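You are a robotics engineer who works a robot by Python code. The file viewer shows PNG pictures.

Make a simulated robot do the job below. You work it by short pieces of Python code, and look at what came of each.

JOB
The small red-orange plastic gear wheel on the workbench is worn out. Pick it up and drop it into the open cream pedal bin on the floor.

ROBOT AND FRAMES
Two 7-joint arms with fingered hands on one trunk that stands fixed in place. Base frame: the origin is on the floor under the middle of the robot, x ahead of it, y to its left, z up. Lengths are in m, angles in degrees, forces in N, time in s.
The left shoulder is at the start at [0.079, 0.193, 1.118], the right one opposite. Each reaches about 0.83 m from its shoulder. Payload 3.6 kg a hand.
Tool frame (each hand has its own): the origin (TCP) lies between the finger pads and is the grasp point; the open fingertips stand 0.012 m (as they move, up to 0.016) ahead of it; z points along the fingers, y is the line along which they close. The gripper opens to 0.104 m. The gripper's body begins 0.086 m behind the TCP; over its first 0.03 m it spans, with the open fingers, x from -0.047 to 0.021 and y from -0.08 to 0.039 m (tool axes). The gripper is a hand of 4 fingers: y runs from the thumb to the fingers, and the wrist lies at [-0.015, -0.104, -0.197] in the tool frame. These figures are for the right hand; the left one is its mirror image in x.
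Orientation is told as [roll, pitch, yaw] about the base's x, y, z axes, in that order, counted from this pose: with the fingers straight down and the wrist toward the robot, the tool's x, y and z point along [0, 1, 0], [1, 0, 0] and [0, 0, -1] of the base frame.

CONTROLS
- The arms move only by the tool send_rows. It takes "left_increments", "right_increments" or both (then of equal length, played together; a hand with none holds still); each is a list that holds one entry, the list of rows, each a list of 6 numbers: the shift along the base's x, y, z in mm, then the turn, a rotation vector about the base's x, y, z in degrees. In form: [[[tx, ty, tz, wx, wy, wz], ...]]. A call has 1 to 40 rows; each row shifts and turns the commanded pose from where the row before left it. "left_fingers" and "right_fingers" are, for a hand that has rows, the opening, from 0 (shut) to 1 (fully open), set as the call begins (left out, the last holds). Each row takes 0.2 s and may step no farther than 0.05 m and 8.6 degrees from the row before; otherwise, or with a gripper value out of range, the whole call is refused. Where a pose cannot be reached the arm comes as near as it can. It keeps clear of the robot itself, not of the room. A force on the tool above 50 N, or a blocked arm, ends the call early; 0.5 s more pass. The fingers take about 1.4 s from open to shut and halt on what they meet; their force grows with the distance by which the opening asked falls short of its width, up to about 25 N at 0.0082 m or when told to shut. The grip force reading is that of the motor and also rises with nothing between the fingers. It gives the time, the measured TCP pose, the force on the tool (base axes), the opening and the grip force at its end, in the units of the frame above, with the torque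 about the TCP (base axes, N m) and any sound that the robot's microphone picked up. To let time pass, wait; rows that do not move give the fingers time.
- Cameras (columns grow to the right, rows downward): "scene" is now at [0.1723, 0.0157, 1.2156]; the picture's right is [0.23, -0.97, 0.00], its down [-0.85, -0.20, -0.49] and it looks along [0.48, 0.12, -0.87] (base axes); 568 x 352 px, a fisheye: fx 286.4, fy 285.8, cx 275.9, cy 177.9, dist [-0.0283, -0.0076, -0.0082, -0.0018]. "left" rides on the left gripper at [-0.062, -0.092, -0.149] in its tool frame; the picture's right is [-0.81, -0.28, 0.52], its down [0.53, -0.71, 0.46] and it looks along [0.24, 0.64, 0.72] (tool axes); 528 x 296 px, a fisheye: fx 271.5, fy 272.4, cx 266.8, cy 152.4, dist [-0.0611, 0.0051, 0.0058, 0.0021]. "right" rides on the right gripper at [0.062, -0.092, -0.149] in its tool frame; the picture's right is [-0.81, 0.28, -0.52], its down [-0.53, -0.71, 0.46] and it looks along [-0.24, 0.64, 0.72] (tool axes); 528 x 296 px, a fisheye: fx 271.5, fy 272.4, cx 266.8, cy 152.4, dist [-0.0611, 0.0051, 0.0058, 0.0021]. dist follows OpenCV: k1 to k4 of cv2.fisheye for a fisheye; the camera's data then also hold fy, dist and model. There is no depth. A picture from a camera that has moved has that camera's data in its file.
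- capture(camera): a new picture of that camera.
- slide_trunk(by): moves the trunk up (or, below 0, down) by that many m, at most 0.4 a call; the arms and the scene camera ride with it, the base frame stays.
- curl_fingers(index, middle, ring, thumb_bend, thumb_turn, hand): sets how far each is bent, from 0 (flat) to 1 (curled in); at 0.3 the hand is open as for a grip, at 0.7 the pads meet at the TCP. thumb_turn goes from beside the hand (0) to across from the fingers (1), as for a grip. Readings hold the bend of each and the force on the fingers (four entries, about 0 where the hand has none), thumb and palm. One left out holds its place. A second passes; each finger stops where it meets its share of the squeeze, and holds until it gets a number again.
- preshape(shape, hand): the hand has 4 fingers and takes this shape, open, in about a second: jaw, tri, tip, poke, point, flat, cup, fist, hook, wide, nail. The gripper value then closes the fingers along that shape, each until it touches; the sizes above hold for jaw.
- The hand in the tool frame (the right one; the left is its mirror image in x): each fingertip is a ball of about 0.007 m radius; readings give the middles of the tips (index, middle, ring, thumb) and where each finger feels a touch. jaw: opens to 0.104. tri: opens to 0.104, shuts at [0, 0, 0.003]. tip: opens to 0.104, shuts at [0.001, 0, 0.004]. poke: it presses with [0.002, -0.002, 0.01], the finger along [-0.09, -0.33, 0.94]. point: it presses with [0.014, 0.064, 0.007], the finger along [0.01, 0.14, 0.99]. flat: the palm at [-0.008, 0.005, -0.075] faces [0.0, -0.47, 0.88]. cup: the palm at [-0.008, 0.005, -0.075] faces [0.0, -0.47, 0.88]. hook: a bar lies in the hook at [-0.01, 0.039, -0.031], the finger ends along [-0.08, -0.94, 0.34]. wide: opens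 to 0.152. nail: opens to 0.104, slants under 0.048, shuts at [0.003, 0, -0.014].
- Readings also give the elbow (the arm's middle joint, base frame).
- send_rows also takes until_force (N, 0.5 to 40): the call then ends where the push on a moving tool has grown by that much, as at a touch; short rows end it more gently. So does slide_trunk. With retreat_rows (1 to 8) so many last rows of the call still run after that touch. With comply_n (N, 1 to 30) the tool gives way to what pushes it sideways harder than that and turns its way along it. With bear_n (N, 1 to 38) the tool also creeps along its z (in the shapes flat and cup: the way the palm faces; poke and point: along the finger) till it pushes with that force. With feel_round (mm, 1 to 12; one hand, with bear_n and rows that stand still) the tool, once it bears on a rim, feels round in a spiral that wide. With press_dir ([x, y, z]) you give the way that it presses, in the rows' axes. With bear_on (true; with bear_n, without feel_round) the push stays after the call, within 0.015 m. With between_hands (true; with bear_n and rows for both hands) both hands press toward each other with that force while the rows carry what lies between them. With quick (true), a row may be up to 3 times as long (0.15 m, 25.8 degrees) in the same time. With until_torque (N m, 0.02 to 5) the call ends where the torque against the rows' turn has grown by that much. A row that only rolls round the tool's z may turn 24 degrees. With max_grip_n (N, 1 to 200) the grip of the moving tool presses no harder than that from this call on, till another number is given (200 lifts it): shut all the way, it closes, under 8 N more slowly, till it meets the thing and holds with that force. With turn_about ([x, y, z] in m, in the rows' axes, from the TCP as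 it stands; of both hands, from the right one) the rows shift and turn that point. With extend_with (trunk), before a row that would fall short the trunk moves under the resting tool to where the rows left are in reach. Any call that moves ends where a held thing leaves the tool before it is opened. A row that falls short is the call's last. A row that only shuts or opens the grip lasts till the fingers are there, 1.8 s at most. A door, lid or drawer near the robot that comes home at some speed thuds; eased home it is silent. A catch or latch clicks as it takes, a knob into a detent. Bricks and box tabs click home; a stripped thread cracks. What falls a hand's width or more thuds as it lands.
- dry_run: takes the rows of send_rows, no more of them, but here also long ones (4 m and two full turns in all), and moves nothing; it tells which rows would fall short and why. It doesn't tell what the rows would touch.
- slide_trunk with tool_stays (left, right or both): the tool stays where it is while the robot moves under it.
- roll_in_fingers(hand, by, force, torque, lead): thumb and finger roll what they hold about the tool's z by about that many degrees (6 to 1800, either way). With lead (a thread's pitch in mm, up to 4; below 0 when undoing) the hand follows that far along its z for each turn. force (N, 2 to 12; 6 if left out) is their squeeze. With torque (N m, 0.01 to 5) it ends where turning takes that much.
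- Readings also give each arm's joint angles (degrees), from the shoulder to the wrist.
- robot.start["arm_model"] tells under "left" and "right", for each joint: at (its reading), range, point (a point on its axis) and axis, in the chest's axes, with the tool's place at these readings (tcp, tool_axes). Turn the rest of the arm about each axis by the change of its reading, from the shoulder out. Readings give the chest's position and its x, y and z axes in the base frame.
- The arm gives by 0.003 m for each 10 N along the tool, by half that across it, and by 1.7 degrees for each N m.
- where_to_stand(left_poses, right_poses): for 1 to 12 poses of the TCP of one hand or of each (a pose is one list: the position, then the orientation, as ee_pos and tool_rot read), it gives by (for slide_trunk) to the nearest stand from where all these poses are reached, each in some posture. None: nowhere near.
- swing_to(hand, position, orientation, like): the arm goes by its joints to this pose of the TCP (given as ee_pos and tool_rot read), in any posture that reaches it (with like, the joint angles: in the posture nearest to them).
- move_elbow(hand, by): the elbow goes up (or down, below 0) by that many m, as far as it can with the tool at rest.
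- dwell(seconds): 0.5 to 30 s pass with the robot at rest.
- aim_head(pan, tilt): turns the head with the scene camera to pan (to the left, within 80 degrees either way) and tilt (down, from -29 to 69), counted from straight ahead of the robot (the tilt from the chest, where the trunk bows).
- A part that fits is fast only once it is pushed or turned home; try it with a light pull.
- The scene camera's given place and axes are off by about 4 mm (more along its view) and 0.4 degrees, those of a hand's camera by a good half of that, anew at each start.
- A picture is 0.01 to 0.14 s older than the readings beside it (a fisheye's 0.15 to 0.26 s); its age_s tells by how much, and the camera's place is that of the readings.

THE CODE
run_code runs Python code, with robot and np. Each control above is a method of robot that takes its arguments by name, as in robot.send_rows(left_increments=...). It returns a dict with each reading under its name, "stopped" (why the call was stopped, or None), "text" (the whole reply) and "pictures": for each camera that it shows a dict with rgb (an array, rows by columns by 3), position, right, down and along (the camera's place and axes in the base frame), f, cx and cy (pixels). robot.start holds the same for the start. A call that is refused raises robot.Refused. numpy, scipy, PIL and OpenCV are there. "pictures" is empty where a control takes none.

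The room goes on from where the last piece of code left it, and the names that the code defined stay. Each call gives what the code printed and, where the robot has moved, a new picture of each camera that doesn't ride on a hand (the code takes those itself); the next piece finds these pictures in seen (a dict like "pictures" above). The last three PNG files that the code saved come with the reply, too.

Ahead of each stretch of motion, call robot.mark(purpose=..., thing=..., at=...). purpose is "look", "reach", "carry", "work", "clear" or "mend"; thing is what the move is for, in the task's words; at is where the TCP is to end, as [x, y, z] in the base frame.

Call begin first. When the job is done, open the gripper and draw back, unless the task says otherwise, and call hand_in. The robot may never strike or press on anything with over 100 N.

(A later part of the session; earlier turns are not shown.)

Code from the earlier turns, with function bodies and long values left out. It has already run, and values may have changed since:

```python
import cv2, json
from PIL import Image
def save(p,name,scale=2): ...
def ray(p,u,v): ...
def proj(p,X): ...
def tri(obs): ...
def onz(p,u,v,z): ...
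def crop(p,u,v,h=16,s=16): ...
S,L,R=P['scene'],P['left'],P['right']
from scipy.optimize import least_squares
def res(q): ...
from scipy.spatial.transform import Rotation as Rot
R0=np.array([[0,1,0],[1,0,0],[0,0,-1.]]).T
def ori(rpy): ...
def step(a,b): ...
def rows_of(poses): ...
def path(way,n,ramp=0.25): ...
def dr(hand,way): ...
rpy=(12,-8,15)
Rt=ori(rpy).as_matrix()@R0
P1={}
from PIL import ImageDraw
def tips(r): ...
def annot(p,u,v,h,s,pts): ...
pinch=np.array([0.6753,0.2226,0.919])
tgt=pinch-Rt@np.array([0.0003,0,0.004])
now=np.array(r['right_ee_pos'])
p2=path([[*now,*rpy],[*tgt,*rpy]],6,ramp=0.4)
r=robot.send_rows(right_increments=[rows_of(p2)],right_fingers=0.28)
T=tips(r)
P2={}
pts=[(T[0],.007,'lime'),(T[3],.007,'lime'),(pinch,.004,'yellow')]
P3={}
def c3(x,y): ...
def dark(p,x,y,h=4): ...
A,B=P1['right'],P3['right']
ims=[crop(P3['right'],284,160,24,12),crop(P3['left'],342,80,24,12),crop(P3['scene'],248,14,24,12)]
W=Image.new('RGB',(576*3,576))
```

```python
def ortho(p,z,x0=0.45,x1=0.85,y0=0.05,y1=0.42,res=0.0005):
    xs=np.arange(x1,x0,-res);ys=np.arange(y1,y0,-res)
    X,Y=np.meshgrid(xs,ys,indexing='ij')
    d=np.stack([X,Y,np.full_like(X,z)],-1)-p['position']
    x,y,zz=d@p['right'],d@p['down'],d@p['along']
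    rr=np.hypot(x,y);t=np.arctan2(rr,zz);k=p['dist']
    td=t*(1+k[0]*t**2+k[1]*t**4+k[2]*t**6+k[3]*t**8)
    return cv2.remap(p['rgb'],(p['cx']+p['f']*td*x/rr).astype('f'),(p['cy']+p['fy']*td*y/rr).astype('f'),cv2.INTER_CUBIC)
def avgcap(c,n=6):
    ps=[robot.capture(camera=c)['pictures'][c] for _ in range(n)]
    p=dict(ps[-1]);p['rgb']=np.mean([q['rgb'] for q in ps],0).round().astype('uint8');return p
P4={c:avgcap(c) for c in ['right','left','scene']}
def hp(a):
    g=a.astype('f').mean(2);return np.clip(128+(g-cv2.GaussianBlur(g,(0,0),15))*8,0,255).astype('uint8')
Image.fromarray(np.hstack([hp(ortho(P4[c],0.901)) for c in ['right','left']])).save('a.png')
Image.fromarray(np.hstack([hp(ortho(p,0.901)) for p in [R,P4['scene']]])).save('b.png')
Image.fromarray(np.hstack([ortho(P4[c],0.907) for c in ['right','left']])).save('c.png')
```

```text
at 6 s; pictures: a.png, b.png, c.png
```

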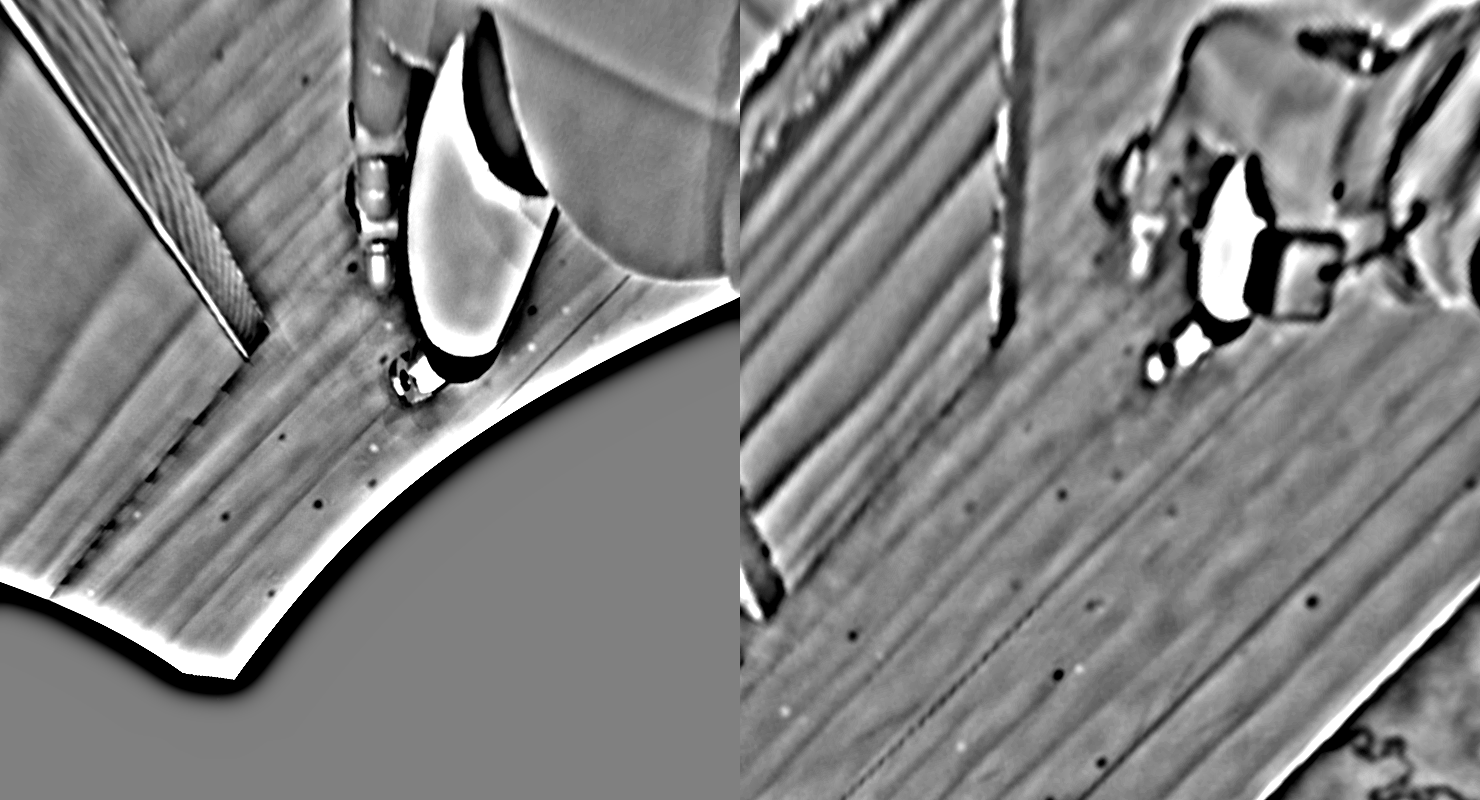

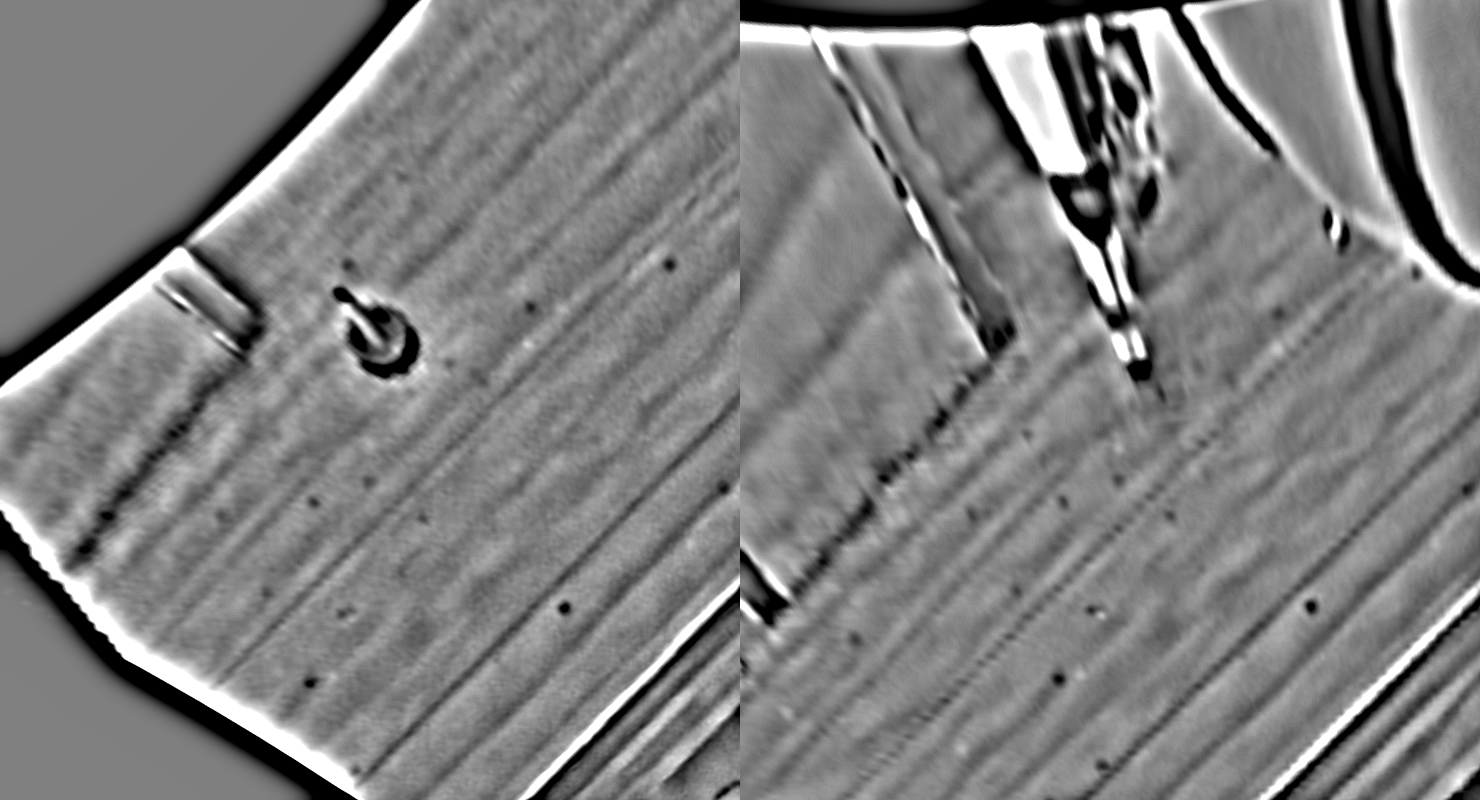

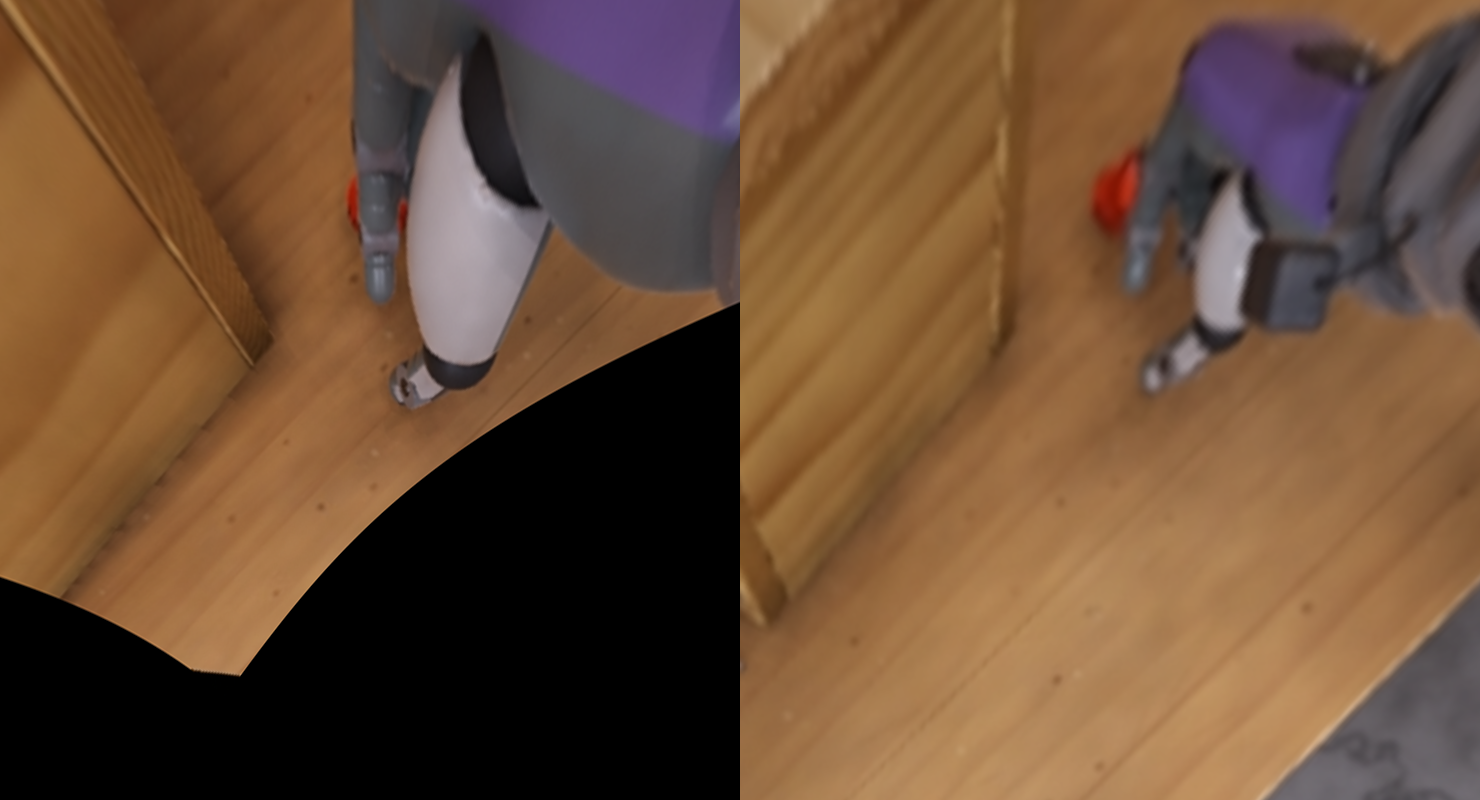

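```python
cams={'r4':P4['right'],'l':P4['left'],'r0':R,'s':P4['scene'],'l0':L,'s0':S}
grp={'r4':0,'r0':0,'l':1,'l0':1,'s':2,'s0':2}
kn=[dict(r4=(318,504),l=(322,495),r0=(314,502),s=(323,502)),dict(r4=(372,483),l=(377,475),r0=(369,482),s=(378,481)),
dict(r4=(225,517),l=(230,508),r0=(222,516),s=(232,515)),dict(r4=(271,593),l=(275,585),r0=(267,593),s=(278,592)),
dict(r4=(352,267),l=(360,259),r0=(347,264)),dict(r4=(532,311),r0=(530,307),s=(539,314)),dict(l=(572,602),r0=(565,608),s=(571,607)),
dict(l=(318,675),r0=(310,683),s=(319,679)),dict(r4=(282,437),l=(289,428),s=(287,435)),dict(l=(730,483),r0=(724,488),s=(728,489)),
dict(r4=(383,359),l=(389,351)),dict(r0=(670,264),s=(676,272)),dict(l=(112,636),s=(115,639)),dict(l=(432,511),r0=(423,518),s=(430,516))]
def o2w(c,r_,z=0.901): return np.array([0.85-r_*.0005,0.42-c*.0005,z])
ob=[(i,c,proj(cams[c],o2w(*v))) for i,k in enumerate(kn) for c,v in k.items()]
def corr(p,q):
    M=np.c_[p['right'],p['down'],p['along']];p=dict(p)
    p['position']=p['position']+M@q[:3]
    M2=M@Rot.from_rotvec(q[3:]).as_matrix()
    p['right'],p['down'],p['along']=M2.T;return p
sig=np.array([[.0015]*3+[.0025]*3,[.0015]*3+[.0025]*3,[.003]*3+[.005]*3])
def resid(x):
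    q=x[:18].reshape(3,6);h=x[18];K=x[19:].reshape(-1,2)
    cc={c:corr(p,q[grp[c]]) for c,p in cams.items()}
    out=[(proj(cc[c],[*K[i],h])-uv)/(0.7 if c=='r4' else 0.3) for i,c,uv in ob]
    return np.r_[np.concatenate(out),(q/sig).ravel()]
x0=np.r_[np.zeros(18),0.901,np.concatenate([o2w(*list(k.values())[0])[:2] for k in kn])]
f=least_squares(resid,x0,x_scale=0.001)
Q=f.x[:18].reshape(3,6);H=f.x[18];C=np.linalg.inv(f.jac.T@f.jac)
print(Q.round(4),H,np.sqrt(C[18,18]),np.sqrt(np.mean(f.fun**2)))
cc={c:corr(p,Q[grp[c]]) for c,p in cams.items()}
print('old disc',tri([(cc['s0'],236.9,27.9),(cc['l0'],362.6,97.4),(cc['r0'],93.6,25.4)]))
print('old top',tri([(cc['s0'],236.25,20.8),(cc['l0'],360.4,91.5),(cc['r0'],94.75,17.75)]))
ims=[crop(P4['right'],284,160,24,12),crop(P4['left'],342,80,24,12),crop(P4['scene'],248,14,24,12)]
W=Image.new('RGB',(576*3,576))
for i,m in enumerate(ims):W.paste(m,(576*i,0))
W.save('gear.png')
```

```text
[[ 0.0014 -0.0008  0.0015 -0.0027  0.001  -0.0005]
 [-0.0003  0.0017 -0.0006 -0.0029 -0.0004 -0.0019]
 [-0.0006  0.0022 -0.0035  0.0022  0.0015 -0.0025]] 0.9004670068458281 0.0015706792812098158 0.483820154686589
old disc (array([0.67796657, 0.22361894, 0.90553551]), [array([-0.01, -0.05]), array([-0.04, -0.02]), array([-0.08,  0.12])])
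old top (array([0.67733667, 0.22329995, 0.92437092]), [array([-0.01, -0.05]), array([-0.15, -0.22]), array([-0.21,  0.3 ])])
origin 260 136
origin 318 56
origin 224 -10
at 6 s; pictures: gear.png
```

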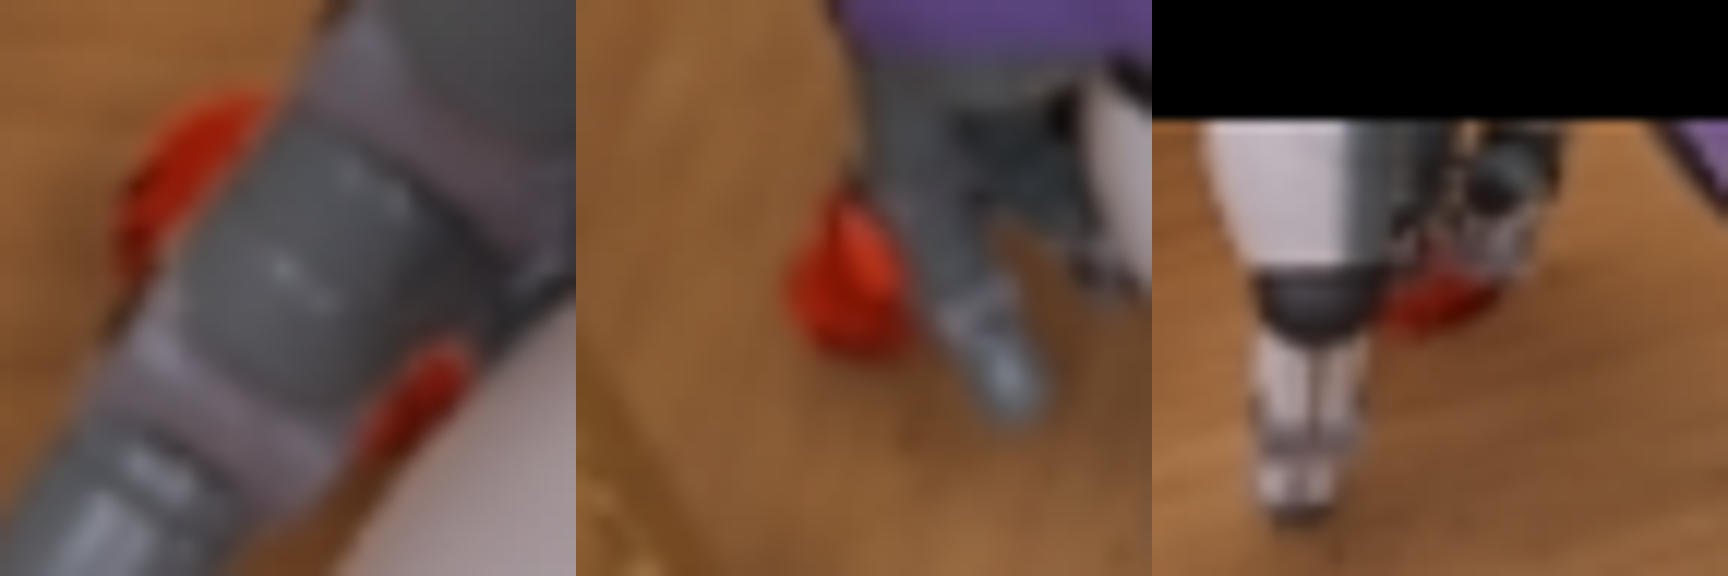

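```python
def gear_pts(xy,rad=0.0157):
    a=np.linspace(0,2*np.pi,40)
    return [np.c_[xy[0]+rr*np.cos(a),xy[1]+rr*np.sin(a),np.full(40,z)] for rr,z in [(rad,H),(rad,H+.005),(.004,H+.005),(.004,H+.024)]]
def overlay(p,u,v,h,s,xy,extra=[]):
    im=annot(p,u,v,h,s,extra);d=ImageDraw.Draw(im)
    for ring,col in zip(gear_pts(xy),['blue','cyan','yellow','yellow']):
        d.line([tuple((proj(p,X)-[u-h,v-h]+.5)*s) for X in ring],fill=col)
    return im
print(onz(cc['l'],318+(868-576)/12-.5,56+288/12-.5,H+.005), onz(cc['l'],318+(843-576)/12-.5,56+205/12-.5,H+.024), onz(cc['r4'],260+292/12-.5,136+278/12-.5,H+.003))
xy=(0.748,0.2292)
T=tips(r);ex=[(T[0],.007,'lime'),(T[3],.007,'lime')]
ims=[overlay(cc['r4'],284,160,24,12,xy),overlay(cc['l'],342,80,24,12,xy,ex),overlay(cc['s'],248,14,24,12,xy,ex)]
W=Image.new('RGB',(576*3,576))
for i,m in enumerate(ims):W.paste(m,(576*i,0))
W.save('gear.png')
xy0=(0.6778,0.2235)
ims=[overlay(corr(A,Q[0]),222,230,24,12,xy0),overlay(cc['l0'],362,97,12,24,xy0),overlay(cc['s0'],237,26,12,24,xy0)]
W=Image.new('RGB',(576*3,576))
for i,m in enumerate(ims):W.paste(m,(576*i,0))
W.save('a.png')
annot(cc['r4'],262,212,50,10,ex).save('b.png')
```

```text
[0.74903609 0.23216551 0.90546701] [0.74962179 0.22934537 0.92446701] [0.75138855 0.23125313 0.90346701]
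origin 260 136
origin 318 56
origin 224 -10
origin 198 206
origin 350 85
origin 225 14
origin 212 162
at 6 s; pictures: gear.png, a.png, b.png
```

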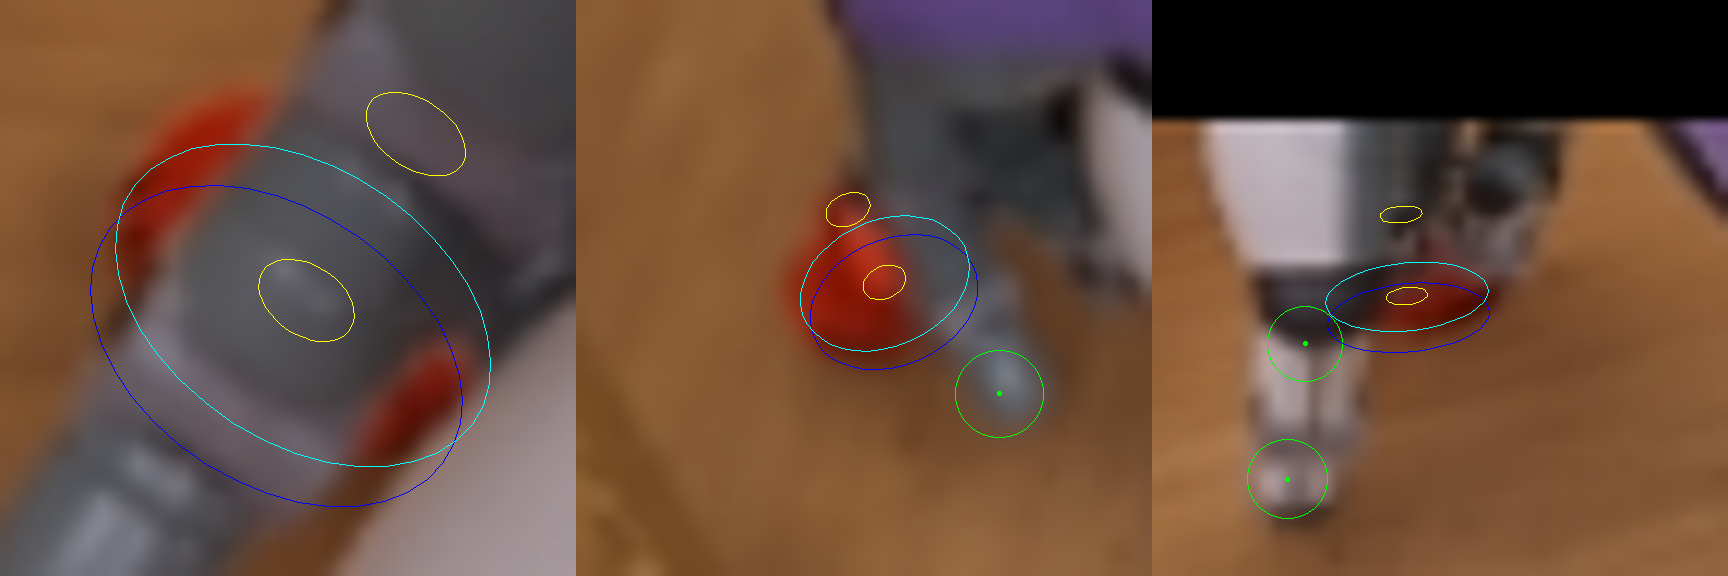

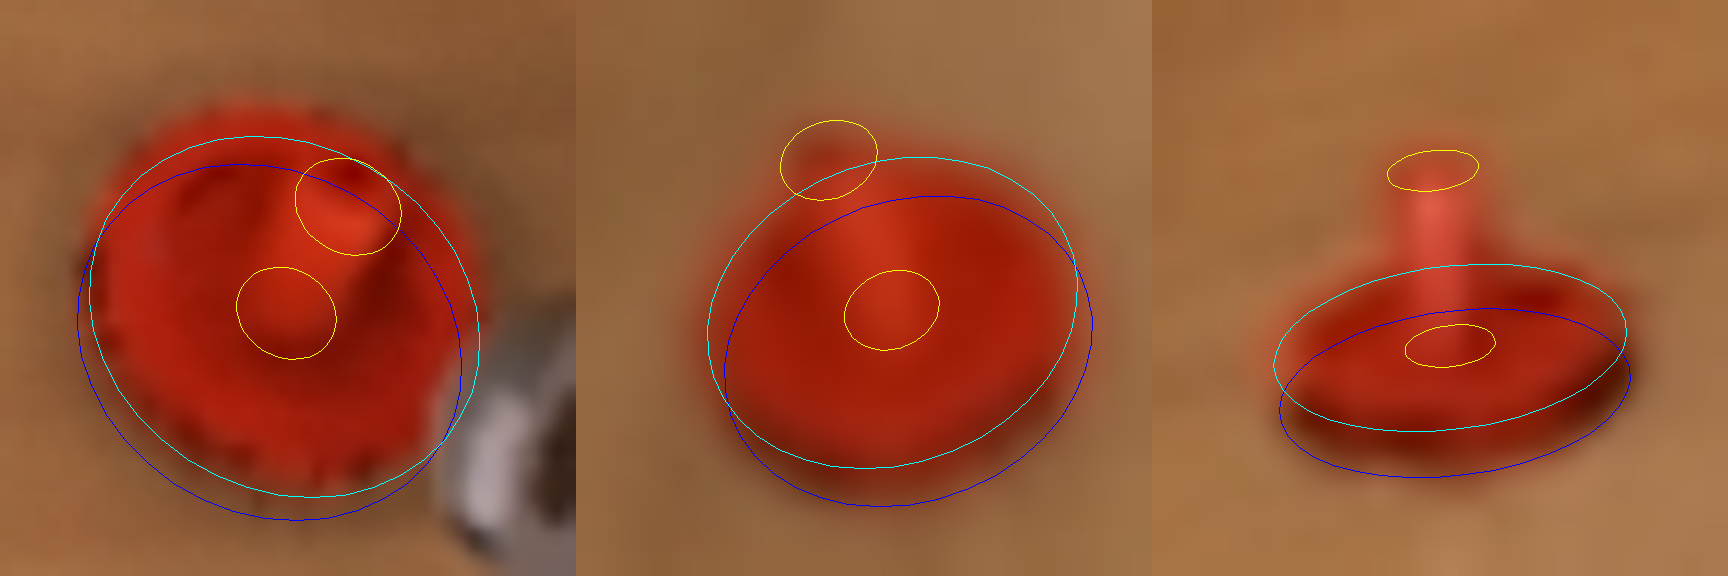

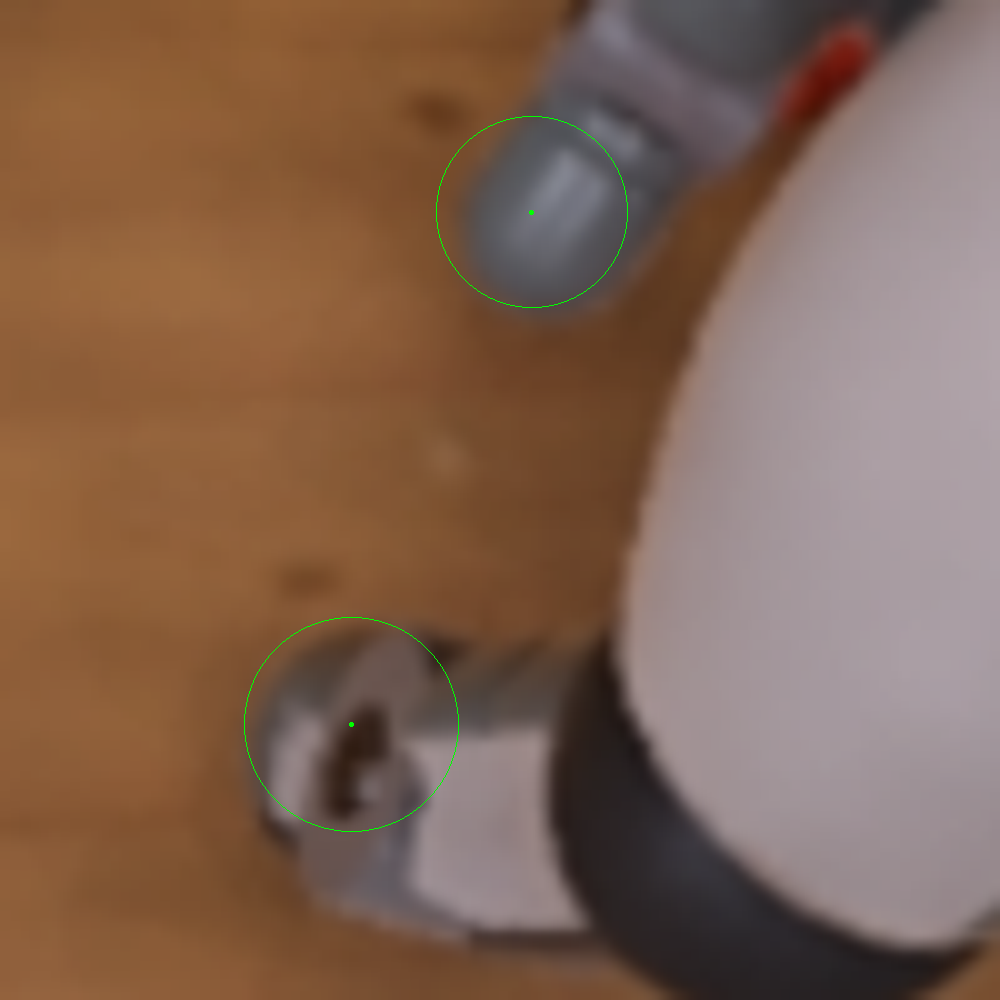

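```python
now=np.r_[r['right_ee_pos'],r['right_tool_rot']]
def test(rpy,g=(0.752,0.231,0.922)):
    g=np.array(g)
    mid=(now[3:]+np.array(rpy))/2
    return dr('right',[now,[0.69,0.222,0.96,*mid],[*(g+[-0.008,-0.008,0.04]),*rpy],[*g,*rpy]])
for yaw in [-15,0,15,30]:
  for roll,pitch in [(12,-8),(12,-18),(12,-25),(25,-10),(25,-18),(35,-8),(35,-15)]:
    print((roll,pitch,yaw),test((roll,pitch,yaw))[:260].replace('right hand would fall short:','').replace('(1 is at the shoulder)',''))
for rp in [(0,0,20),(12,-8,15),(15,-12,15)]:
    print(rp,robot.where_to_stand(right_poses=[[0.752,0.231,0.922,*rp],[0.745,0.225,0.97,*rp]])['text'])
```

```text
(12, -8, -15)  row 1, 2, 3 (row 1: joint 2 at its end ; short by 0.01 m and 4.0 degrees; no clear posture reaches the last pose from here; with extend_with the robot looks for a place from which the rows are in reach)
(12, -18, -15)  row 2, 3 (row 2: the arm would meet the robot's body; short by 0.051 m and 15.0 degrees; no clear posture reaches the last pose from here; with extend_with the robot looks for a place from which the rows are in reach)
(12, -25, -15)  row 2, 3 (row 2: joint 2 at its end ; short by 0.041 m and 14.0 degrees; no clear posture reaches the last pose from here; with extend_with the robot looks for a place from which the rows are in reach)
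(25, -10, -15)  row 2, 3 (row 2: the arm would meet the robot's body; short by 0.038 m and 11.0 degrees; no clear posture reaches the last pose from here; with extend_with the robot looks for a place from which the rows are in reach)
(25, -18, -15)  row 2, 3 (row 2: the arm would meet the robot's body; short by 0.02 m and 6.0 degrees; no clear posture reaches the last pose from here; with extend_with the robot looks for a place from which the rows are in reach)
(35, -8, -15)  row 2, 3 (row 2: the arm would meet the robot's body; short by 0.011 m and 4.0 degrees; the last pose is in reach with the trunk moved by -0.25 m; with extend_with the robot looks for a place from which the rows are in reach)
(35, -15, -15)  row 3 (row 3: joint 2 at its end ; short by 0.028 m and 0.0 degrees; the last pose is in reach with the trunk moved by -0.1 m; with extend_with the robot looks for a place from which the rows are in reach)
(12, -8, 0)  row 2, 3 (row 2: joint 2 at its end ; short by 0.054 m and 8.0 degrees; no clear posture reaches the last pose from here; with extend_with the robot looks for a place from which the rows are in reach)
(12, -18, 0)  row 2, 3 (row 2: joint 2 at its end ; short by 0.037 m and 7.0 degrees; no clear posture reaches the last pose from here; with extend_with the robot looks for a place from which the rows are in reach)
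(12, -25, 0)  row 2, 3 (row 2: the arm would meet the robot's body; short by 0.018 m and 4.0 degrees; no clear posture reaches the last pose from here; with extend_with the robot looks for a place from which the rows are in reach)
(25, -10, 0)  row 2, 3 (row 2: the arm would meet the robot's body; short by 0.032 m and 6.0 degrees; no clear posture reaches the last pose from here; with extend_with the robot looks for a place from which the rows are in reach)
(25, -18, 0)  row 2, 3 (row 2: the arm would meet the robot's body; short by 0.003 m and 1.0 degrees; the last pose is in reach with the trunk moved by -0.15 m; with extend_with the robot looks for a place from which the rows are in reach)
(35, -8, 0)  row 2, 3 (row 2: the arm would meet the robot's body; short by 0.019 m and 5.0 degrees; no clear posture reaches the last pose from here; with extend_with the robot looks for a place from which the rows are in reach)
(35, -15, 0)  row 3 (row 3: joint 2 at its end ; short by 0.03 m and 0.0 degrees; the last pose is in reach with the trunk moved by -0.1 m; with extend_with the robot looks for a place from which the rows are in reach)
(12, -8, 15)  row 2, 3 (row 2: joint 2 at its end ; short by 0.052 m and 0.0 degrees; no clear posture reaches the last pose from here; with extend_with the robot looks for a place from which the rows are in reach)
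(12, -18, 15)  row 2, 3 (row 2: joint 2 at its end ; short by 0.026 m and 2.0 degrees; no clear posture reaches the last pose from here; with extend_with the robot looks for a place from which the rows are in reach)
(12, -25, 15)  row 3 (row 3: joint 2 at its end ; short by 0.037 m and 0.0 degrees; the last pose is in reach with the trunk moved by -0.1 m; with extend_with the robot looks for a place from which the rows are in reach)
(25, -10, 15)  row 2, 3 (row 2: joint 2 at its end ; short by 0.036 m and 4.0 degrees; no clear posture reaches the last pose from here; with extend_with the robot looks for a place from which the rows are in reach)
(25, -18, 15)  row 2, 3 (row 2: joint 2 at its end ; short by 0.015 m and 2.0 degrees; the last pose is in reach with the trunk moved by -0.2 m; with extend_with the robot looks for a place from which the rows are in reach)
(35, -8, 15)  row 2, 3 (row 2: the arm is stretched; short by 0.038 m and 8.0 degrees; no clear posture reaches the last pose from here; with extend_with the robot looks for a place from which the rows are in reach)
(35, -15, 15)  row 2, 3 (row 2: the arm is stretched; short by 0.019 m and 4.0 degrees; the last pose is in reach with the trunk moved by -0.2 m; with extend_with the robot looks for a place from which the rows are in reach)
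(12, -8, 30)  row 2, 3 (row 2: joint 2 at its end ; short by 0.053 m and 8.0 degrees; no clear posture reaches the last pose from here; with extend_with the robot looks for a place from which the rows are in reach)
(12, -18, 30)  row 2, 3 (row 2: joint 2 at its end ; short by 0.032 m and 5.0 degrees; no clear posture reaches the last pose from here; with extend_with the robot looks for a place from which the rows are in reach)
(12, -25, 30)  row 2, 3 (row 2: joint 7 at its end ; short by 0.01 m and 2.0 degrees; the last pose is in reach with the trunk moved by -0.15 m; with extend_with the robot looks for a place from which the rows are in reach)
(25, -10, 30)  row 2, 3 (row 2: joint 2 at its end ; short by 0.048 m and 9.0 degrees; no clear posture reaches the last pose from here; with extend_with the robot looks for a place from which the rows are in reach)
(25, -18, 30)  row 2, 3 (row 2: joint 7 at its end ; short by 0.034 m and 7.0 degrees; no clear posture reaches the last pose from here; with extend_with the robot looks for a place from which the rows are in reach)
(35, -8, 30)  row 2, 3 (row 2: joint 2 at its end ; short by 0.051 m and 13.0 degrees; no clear posture reaches the last pose from here; with extend_with the robot looks for a place from which the rows are in reach)
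(35, -15, 30)  row 2, 3 (row 2: joint 7 at its end ; short by 0.042 m and 12.0 degrees; no clear posture reaches the last pose from here; with extend_with the robot looks for a place from which the rows are in reach)
(0, 0, 20) by: None
(12, -8, 15) by: None
(15, -12, 15) by: None
at 6 s; pictures: scene
```

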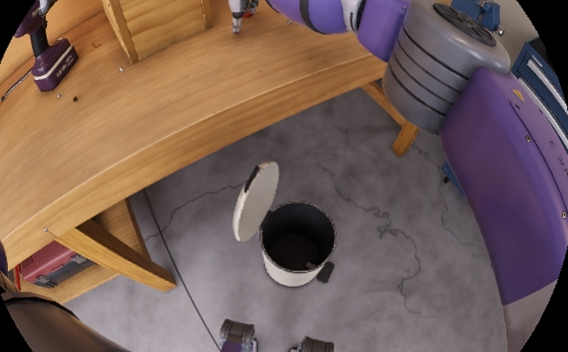

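```python
def short(s): return s[:150].replace('right hand would fall short:','').replace('(1 is at the shoulder)','')
for yaw in [-20,-10,0,10]:
  for roll,pitch in [(25,-25),(30,-22),(35,-20),(40,-15),(45,-10),(45,-15),(50,-10),(55,-5),(55,-10)]:
    print((roll,pitch,yaw),short(test((roll,pitch,yaw))))
```

```text
(25, -25, -20)  row 2, 3 (row 2: joint 2 at its end ; short by 0.018 m and 6.0 degrees; no clear posture reaches th
(30, -22, -20)  row 2, 3 (row 2: joint 2 at its end ; short by 0.008 m and 2.0 degrees; the last pose is in reach w
(35, -20, -20)  row 3 (row 3: joint 2 at its end ; short by 0.032 m and 0.0 degrees; the last pose is in reach with
(40, -15, -20)  row 3 (row 3: joint 2 at its end ; short by 0.019 m and 0.0 degrees; the last pose is in reach with
(45, -10, -20)  row 3 (row 3: joint 2 at its end ; short by 0.011 m and 0.0 degrees; the last pose is in reach with
(45, -15, -20) every row is in reach
(50, -10, -20) every row is in reach
(55, -5, -20) every row is in reach
(55, -10, -20) every row is in reach
(25, -25, -10)  row 3 (row 3: joint 2 at its end ; short by 0.038 m and 0.0 degrees; the last pose is in reach with
(30, -22, -10)  row 3 (row 3: joint 2 at its end ; short by 0.021 m and 0.0 degrees; the last pose is in reach with
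(35, -20, -10)  row 3 (row 3: joint 2 at its end ; short by 0.007 m and 0.0 degrees; the last pose is in reach with
(40, -15, -10)  row 3 (row 3: joint 2 at its end ; short by 0.006 m and 0.0 degrees; the last pose is in reach with
(45, -10, -10)  row 3 (row 3: joint 2 at its end ; short by 0.011 m and 0.0 degrees; the last pose is in reach with
(45, -15, -10) every row is in reach
(50, -10, -10)  row 3 (row 3: joint 2 at its end ; short by 0.006 m and 0.0 degrees; the last pose is in reach with
(55, -5, -10)  row 3 (row 3: the arm is stretched; short by 0.014 m and 0.0 degrees; the last pose is in reach with the trunk moved by -
(55, -10, -10) every row is in reach
(25, -25, 0)  row 3 (row 3: joint 2 at its end ; short by 0.011 m and 0.0 degrees; the last pose is in reach with
(30, -22, 0)  row 3 (row 3: joint 2 at its end ; short by 0.01 m and 0.0 degrees; the last pose is in reach with 
(35, -20, 0)  row 3 (row 3: joint 2 at its end ; short by 0.009 m and 0.0 degrees; the last pose is in reach with
(40, -15, 0)  row 3 (row 3: joint 2 at its end ; short by 0.024 m and 0.0 degrees; the last pose is in reach with
(45, -10, 0)  row 3 (row 3: joint 2 at its end ; short by 0.041 m and 0.0 degrees; the last pose is in reach with
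(45, -15, 0)  row 3 (row 3: joint 2 at its end ; short by 0.018 m and 0.0 degrees; the last pose is in reach with
(50, -10, 0)  row 3 (row 3: the arm is stretched; short by 0.035 m and 0.0 degrees; the last pose is in reach with the trunk moved by -
(55, -5, 0)  row 2, 3 (row 2: the arm is stretched; short by 0.006 m and 2.0 degrees; the last pose is in reach with the trunk moved b
(55, -10, 0)  row 3 (row 3: the arm is stretched; short by 0.035 m and 0.0 degrees; the last pose is in reach with the trunk moved by -
(25, -25, 10)  row 3 (row 3: joint 2 at its end ; short by 0.012 m and 0.0 degrees; the last pose is in reach with
(30, -22, 10)  row 3 (row 3: joint 2 at its end ; short by 0.026 m and 0.0 degrees; the last pose is in reach with
(35, -20, 10)  row 3 (row 3: joint 2 at its end ; short by 0.039 m and 0.0 degrees; the last pose is in reach with
(40, -15, 10)  row 2, 3 (row 2: the arm is stretched; short by 0.011 m and 3.0 degrees; the last pose is in reach with the trunk moved b
(45, -10, 10)  row 2, 3 (row 2: the arm is stretched; short by 0.022 m and 7.0 degrees; the last pose is in reach with the trunk moved b
(45, -15, 10)  row 2, 3 (row 2: joint 7 at its end ; short by 0.011 m and 3.0 degrees; the last pose is in reach w
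(50, -10, 10)  row 2, 3 (row 2: the arm is stretched; short by 0.021 m and 7.0 degrees; the last pose is in reach with the trunk moved b
(55, -5, 10)  row 2, 3 (row 2: the arm is stretched; short by 0.029 m and 11.0 degrees; the last pose is in reach with the trunk moved 
(55, -10, 10)  row 2, 3 (row 2: joint 7 at its end ; short by 0.02 m and 7.0 degrees; the last pose is in reach wi
at 6 s; pictures: scene
```

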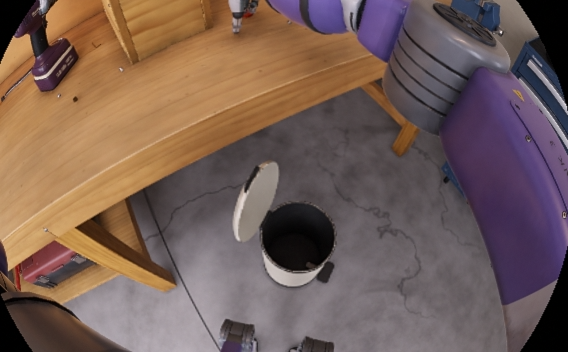

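```python
Rn=ori(now[3:]).as_matrix()@R0
annot(cc['s'],246,16,16,28,[(T[1],.007,'lime'),(T[2],.007,'red')]).save('a.png')
annot(cc['l'],360,76,20,22,[(T[1],.007,'lime'),(T[2],.007,'red')]).save('b.png')
X,e=tri([(cc['s'],252.5,10.0),(cc['l'],361.5,77.5)]);print('knuckle',X,e,Rn.T@(X-now[:3]))
for rp in [(48,-12,-20),(50,-10,-20),(52,-10,-20),(52,-10,-25),(50,-10,-25),(48,-10,-25),(52,-7,-25),(55,-5,-25),(50,-10,-30),(55,-8,-22)]:
    Rt=ori(rp).as_matrix()@R0
    out=[]
    for g in [(0.751,0.2297,0.9195),(0.757,0.235,0.917),(0.763,0.24,0.917)]:
        g=np.array(g);mid=(now[3:]+np.array(rp))/2
        out.append(short(dr('right',[now,[0.69,0.21,0.96,*mid],[*(g-0.05*Rt[:,2]),*rp],[*g,*rp]]))[:62])
    print(rp,out)
```

```text
origin 230 0
origin 340 56
knuckle [0.70338818 0.20013376 0.93487482] [array([-2.26,  2.5 ]), array([-0.08, -3.82])] [-0.02727516  0.02192369 -0.01547648]
(48, -12, -20) ['every row is in reach', ' row 3 (row 3: joint 2 at its end ; short by 0.01 m and 0.0 de', ' row 3 (row 3: joint 2 at its end ; short by 0.02 m and 0.0 de']
(50, -10, -20) ['every row is in reach', ' row 3 (row 3: joint 2 at its end ; short by 0.009 m and 0.0 d', ' row 3 (row 3: joint 2 at its end ; short by 0.019 m and 0.0 d']
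(52, -10, -20) ['every row is in reach', ' row 3 (row 3: joint 2 at its end ; short by 0.007 m and 0.0 d', ' row 3 (row 3: joint 2 at its end ; short by 0.016 m and 0.0 d']
(52, -10, -25) ['every row is in reach', ' row 3 (row 3: joint 2 at its end ; short by 0.007 m and 0.0 d', ' row 3 (row 3: joint 2 at its end ; short by 0.016 m and 0.0 d']
(50, -10, -25) ['every row is in reach', ' row 3 (row 3: joint 2 at its end ; short by 0.011 m and 0.0 d', ' row 3 (row 3: joint 2 at its end ; short by 0.02 m and 0.0 de']
(48, -10, -25) [' row 3 (row 3: joint 2 at its end ; short by 0.004 m and 0.0 d', ' row 3 (row 3: joint 2 at its end ; short by 0.014 m and 0.0 d', ' row 3 (row 3: joint 2 at its end ; short by 0.023 m and 0.0 d']
(52, -7, -25) ['every row is in reach', ' row 3 (row 3: joint 2 at its end ; short by 0.009 m and 0.0 d', ' row 3 (row 3: joint 2 at its end ; short by 0.019 m and 0.0 d']
(55, -5, -25) ['every row is in reach', ' row 3 (row 3: joint 2 at its end ; short by 0.007 m and 0.0 d', ' row 3 (row 3: joint 2 at its end ; short by 0.016 m and 0.0 d']
(50, -10, -30) [' row 3 (row 3: joint 2 at its end ; short by 0.006 m and 0.0 d', ' row 3 (row 3: joint 2 at its end ; short by 0.015 m and 0.0 d', ' row 3 (row 3: joint 2 at its end ; short by 0.025 m and 0.0 d']
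(55, -8, -22) ['every row is in reach', ' row 3 (row 3: joint 2 at its end ; short by 0.005 m and 0.0 d', ' row 3 (row 3: joint 2 at its end ; short by 0.014 m and 0.0 d']
at 6 s; pictures: scene, a.png, b.png
```

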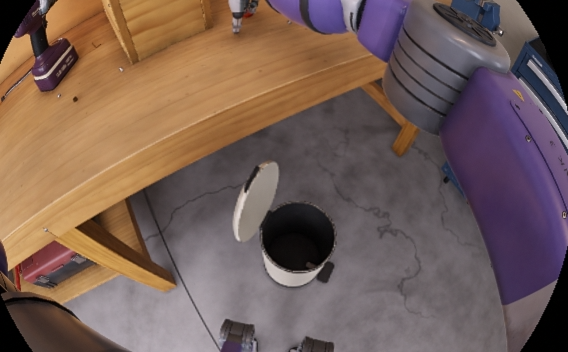

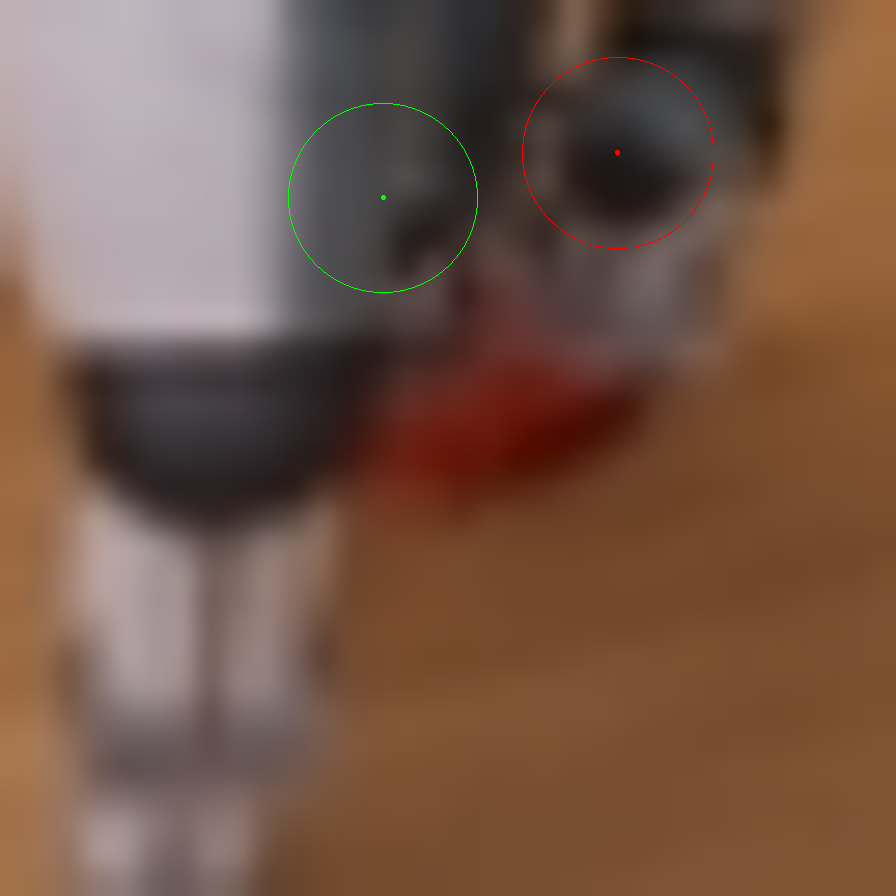

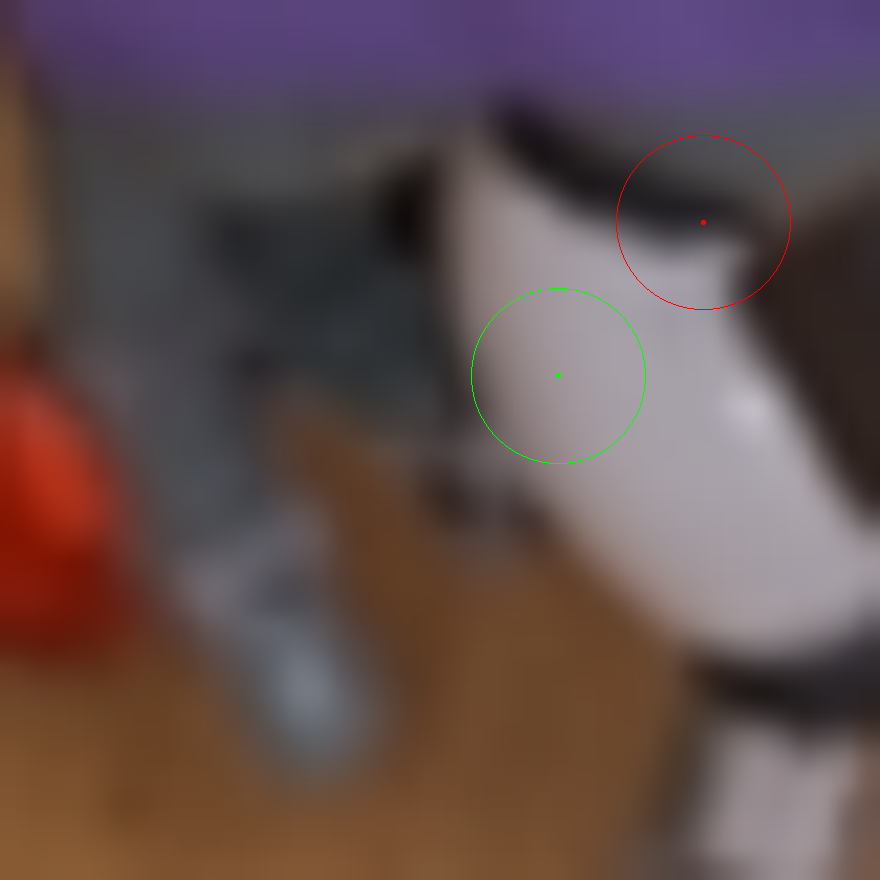

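```python
AM=robot.start['arm_model']['right']
def fk(q,chest=r):
    Rm=np.eye(3);t=np.zeros(3);pts=[]
    for a,p,ax,qq in zip(AM['at'],AM['point'],AM['axis'],q):
        p=np.array(p);pts.append(Rm@p+t)
        Ri=Rot.from_rotvec(np.array(ax)/np.linalg.norm(ax)*np.radians(qq-a)).as_matrix()
        t=Rm@(p-Ri@p)+t;Rm=Rm@Ri
    Cc=np.array(chest['chest axes']).T;c=np.array(chest['chest position'])
    return Cc@(Rm@AM['tcp']+t)+c, Cc@Rm@np.array(AM['tool_axes']).T, [Cc@p+c for p in pts]
print(fk(r['right_joint angles'])[0])
lo,hi=np.array(AM['range']).T
def ik(pose,q0):
    Rt=ori(pose[3:]).as_matrix()@R0
    def e(q):
        p,Rm,_=fk(q);return np.r_[(p-pose[:3])*1000,Rot.from_matrix(Rm@Rt.T).as_rotvec()*300,(q-q0)*0.01]
    f=least_squares(e,np.clip(q0,lo+2.1,hi-2.1),bounds=(lo+2,hi-2));return f.x,np.linalg.norm(f.fun[:6])
for rp in [(54,-12,-20),(52,-13,-18),(56,-10,-22),(50,-14,-18)]:
    Rt=ori(rp).as_matrix()@R0
    out=[]
    for g in [(0.751,0.2297,0.9195),(0.756,0.234,0.917),(0.763,0.24,0.917)]:
        g=np.array(g);mid=(now[3:]+np.array(rp))/2
        out.append(short(dr('right',[now,[0.69,0.21,0.96,*mid],[*(g-0.05*Rt[:,2]),*rp],[*g,*rp]]))[:62])
    g=np.array((0.751,0.2297,0.9195));q=np.array(r['right_joint angles'])
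    for ps in path([now,[0.69,0.21,0.96,*mid],[*(g-0.05*Rt[:,2]),*rp],[*g,*rp]],8): q,e=ik(ps,q)
    print(rp,out,q.round(0),round(e,2),np.round(fk(q)[2][3],3),np.round(fk(q)[2][5],3))
```

```text
[0.67622348 0.22162045 0.92344691]
(54, -12, -20) ['every row is in reach', 'every row is in reach', ' row 3 (row 3: joint 2 at its end ; short by 0.013 m and 0.0 d'] [ 114.  -20. -116.   25. -149.   20.  -39.] 0.0 [ 0.359 -0.062  1.071] [0.577 0.114 0.999]
(52, -13, -18) ['every row is in reach', ' row 3 (row 3: joint 2 at its end ; short by 0.004 m and 0.0 d', ' row 3 (row 3: joint 2 at its end ; short by 0.014 m and 0.0 d'] [ 112.  -20. -107.   24. -150.   20.  -51.] 0.0 [ 0.358 -0.063  1.066] [0.58  0.112 1.003]
(56, -10, -22) ['every row is in reach', 'every row is in reach', ' row 3 (row 3: joint 2 at its end ; short by 0.012 m and 0.0 d'] [ 114.  -20. -118.   26. -149.   21.  -34.] 0.0 [ 0.359 -0.062  1.071] [0.576 0.115 0.998]
(50, -14, -18) ['every row is in reach', ' row 3 (row 3: joint 2 at its end ; short by 0.004 m and 0.0 d', ' row 3 (row 3: joint 2 at its end ; short by 0.015 m and 0.0 d'] [ 111.  -20. -100.   23. -151.   22.  -58.] 0.0 [ 0.356 -0.059  1.063] [0.579 0.117 1.006]
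at 6 s; pictures: scene
```

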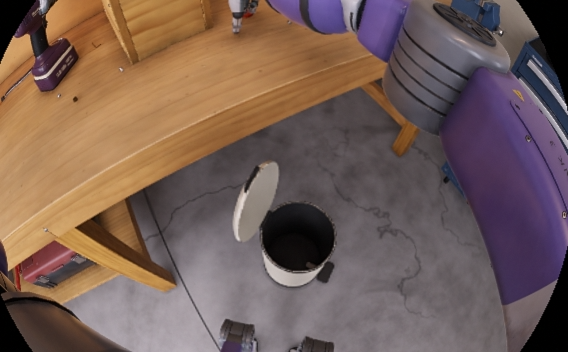

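```python
rpy=(54,-12,-20);Rt=ori(rpy).as_matrix()@R0
pinch=np.array([0.752,0.232,0.918]);tgt=pinch-Rt@np.array([0,0,0.0035]);pre=tgt-0.045*Rt[:,2]
mid=(now[3:]+np.array(rpy))/2
p3=path([now,[0.692,0.205,0.953,*mid],[*pre,*rpy]],11)
rw=np.array(rows_of(p3));print(np.linalg.norm(rw[:,3:],axis=1).max(),pre,tgt)
for ps in p3:
    Rk=ori(ps[3:]).as_matrix()@R0
    print(ps.round(3),(ps[:3]+Rk@[0,0.021,0.004]).round(3))
d=dr('right',list(p3)+[[*tgt,*rpy]]);print(d)
if d.startswith('every'):
    robot.mark(purpose="mend",thing="small red-orange plastic gear wheel",at=[float(x) for x in tgt])
    r=robot.send_rows(right_increments=[rows_of(p3)+[[0]*6]])
    print(r['text'])
    P5={c:avgcap(c,3) for c in ['scene','left','right']}
    for c in ['right','left']: save(P5[c],c+'1.png',3)
```

```text
5.81087777719022 [0.73301043 0.19715615 0.94588463] [0.75062962 0.2294855  0.92001229]
[ 0.676  0.224  0.922 12.1   -8.    15.1  ] [0.696 0.23  0.922]
[ 0.677  0.222  0.925 13.48  -8.132 13.944] [0.697 0.228 0.924]
[ 0.679  0.219  0.932 17.176 -8.485 10.848] [0.699 0.224 0.931]
[ 0.681  0.214  0.94  21.99  -8.944  6.815] [0.702 0.218 0.94 ]
[ 0.685  0.21   0.947 26.8   -9.403  2.786] [0.706 0.213 0.947]
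[ 0.69   0.206  0.952 31.528 -9.855 -1.175] [0.711 0.208 0.952]
[  0.696   0.203   0.954  36.15  -10.296  -5.047] [0.718 0.204 0.955]
[  0.704   0.201   0.954  40.671 -10.728  -8.834] [0.726 0.2   0.955]
[  0.713   0.199   0.953  45.117 -11.152 -12.558] [0.734 0.198 0.954]
[  0.723   0.198   0.95   49.467 -11.567 -16.203] [0.744 0.195 0.951]
[  0.73    0.197   0.947  52.77  -11.883 -18.97 ] [0.751 0.194 0.949]
[  0.733   0.197   0.946  54.    -12.    -20.   ] [0.754 0.193 0.948]
every row is in reach
t: 8.5
left_ee_pos: [0.4388, 0.3707, 1.1512]
left_tool_rot: [-0.1, -0.2, 0.1]
left_wrist_force: [0.0, 0.0, 0.8]
left_wrist_torque: [-0.01, 0.02, -0.01]
left_finger_gap: 0.1038
left_grip_force: 0.0
left_shape: jaw
left_bend: [0.3, 0.3, 0.3, 0.3, 0.97]
left_finger forces: [0.1, 0.0, 0.1, 0.0, 0.0, 0.0]
left_fingertips: [[-0.006, 0.0577, 0.0032], [0.011, 0.0591, 0.0044], [0.0282, 0.0601, -0.0009], [0.0002, -0.0596, 0.0017]]
left_joint angles: [104.7, 67.6, -16.6, 109.3, 78.7, -115.5, 26.9]
left_elbow: [0.2121, 0.4758, 1.1079]
right_ee_pos: [0.7339, 0.1981, 0.9451]
right_tool_rot: [53.8, -11.9, -20.1]
right_wrist_force: [-0.1, 0.6, -0.1]
right_wrist_torque: [0.0, 0.03, -0.01]
right_finger_gap: 0.0305
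right_grip_force: 0.1
right_shape: tip
right_bend: [0.59, 0.93, 0.95, 0.58, 1.0]
right_finger forces: [0.0, 0.1, 0.0, 0.0, 0.1, 0.0]
right_fingertips: [[0.0001, 0.021, 0.0039], [-0.0092, -0.004, -0.0468], [-0.0247, -0.0067, -0.0551], [0.0002, -0.0224, 0.0028]]
right_joint angles: [110.8, -3.4, -89.5, 53.9, -163.5, 36.5, -51.1]
right_elbow: [0.3828, -0.1467, 1.057]
right joints allow a turn about the tool's z of: [50.0, 0.0]
trunk travel left (down, up): [-0.35, 0.186]
chest position: [0.062, 0.0012, 1.126]
chest axes: [[0.8508, 0.0, -0.5255], [0.0, 1.0, 0.0], [0.5255, 0.0, 0.8508]]
head pan, tilt: [13.6, 60.5]
at 8 s; pictures: scene, right1.png, left1.png
```

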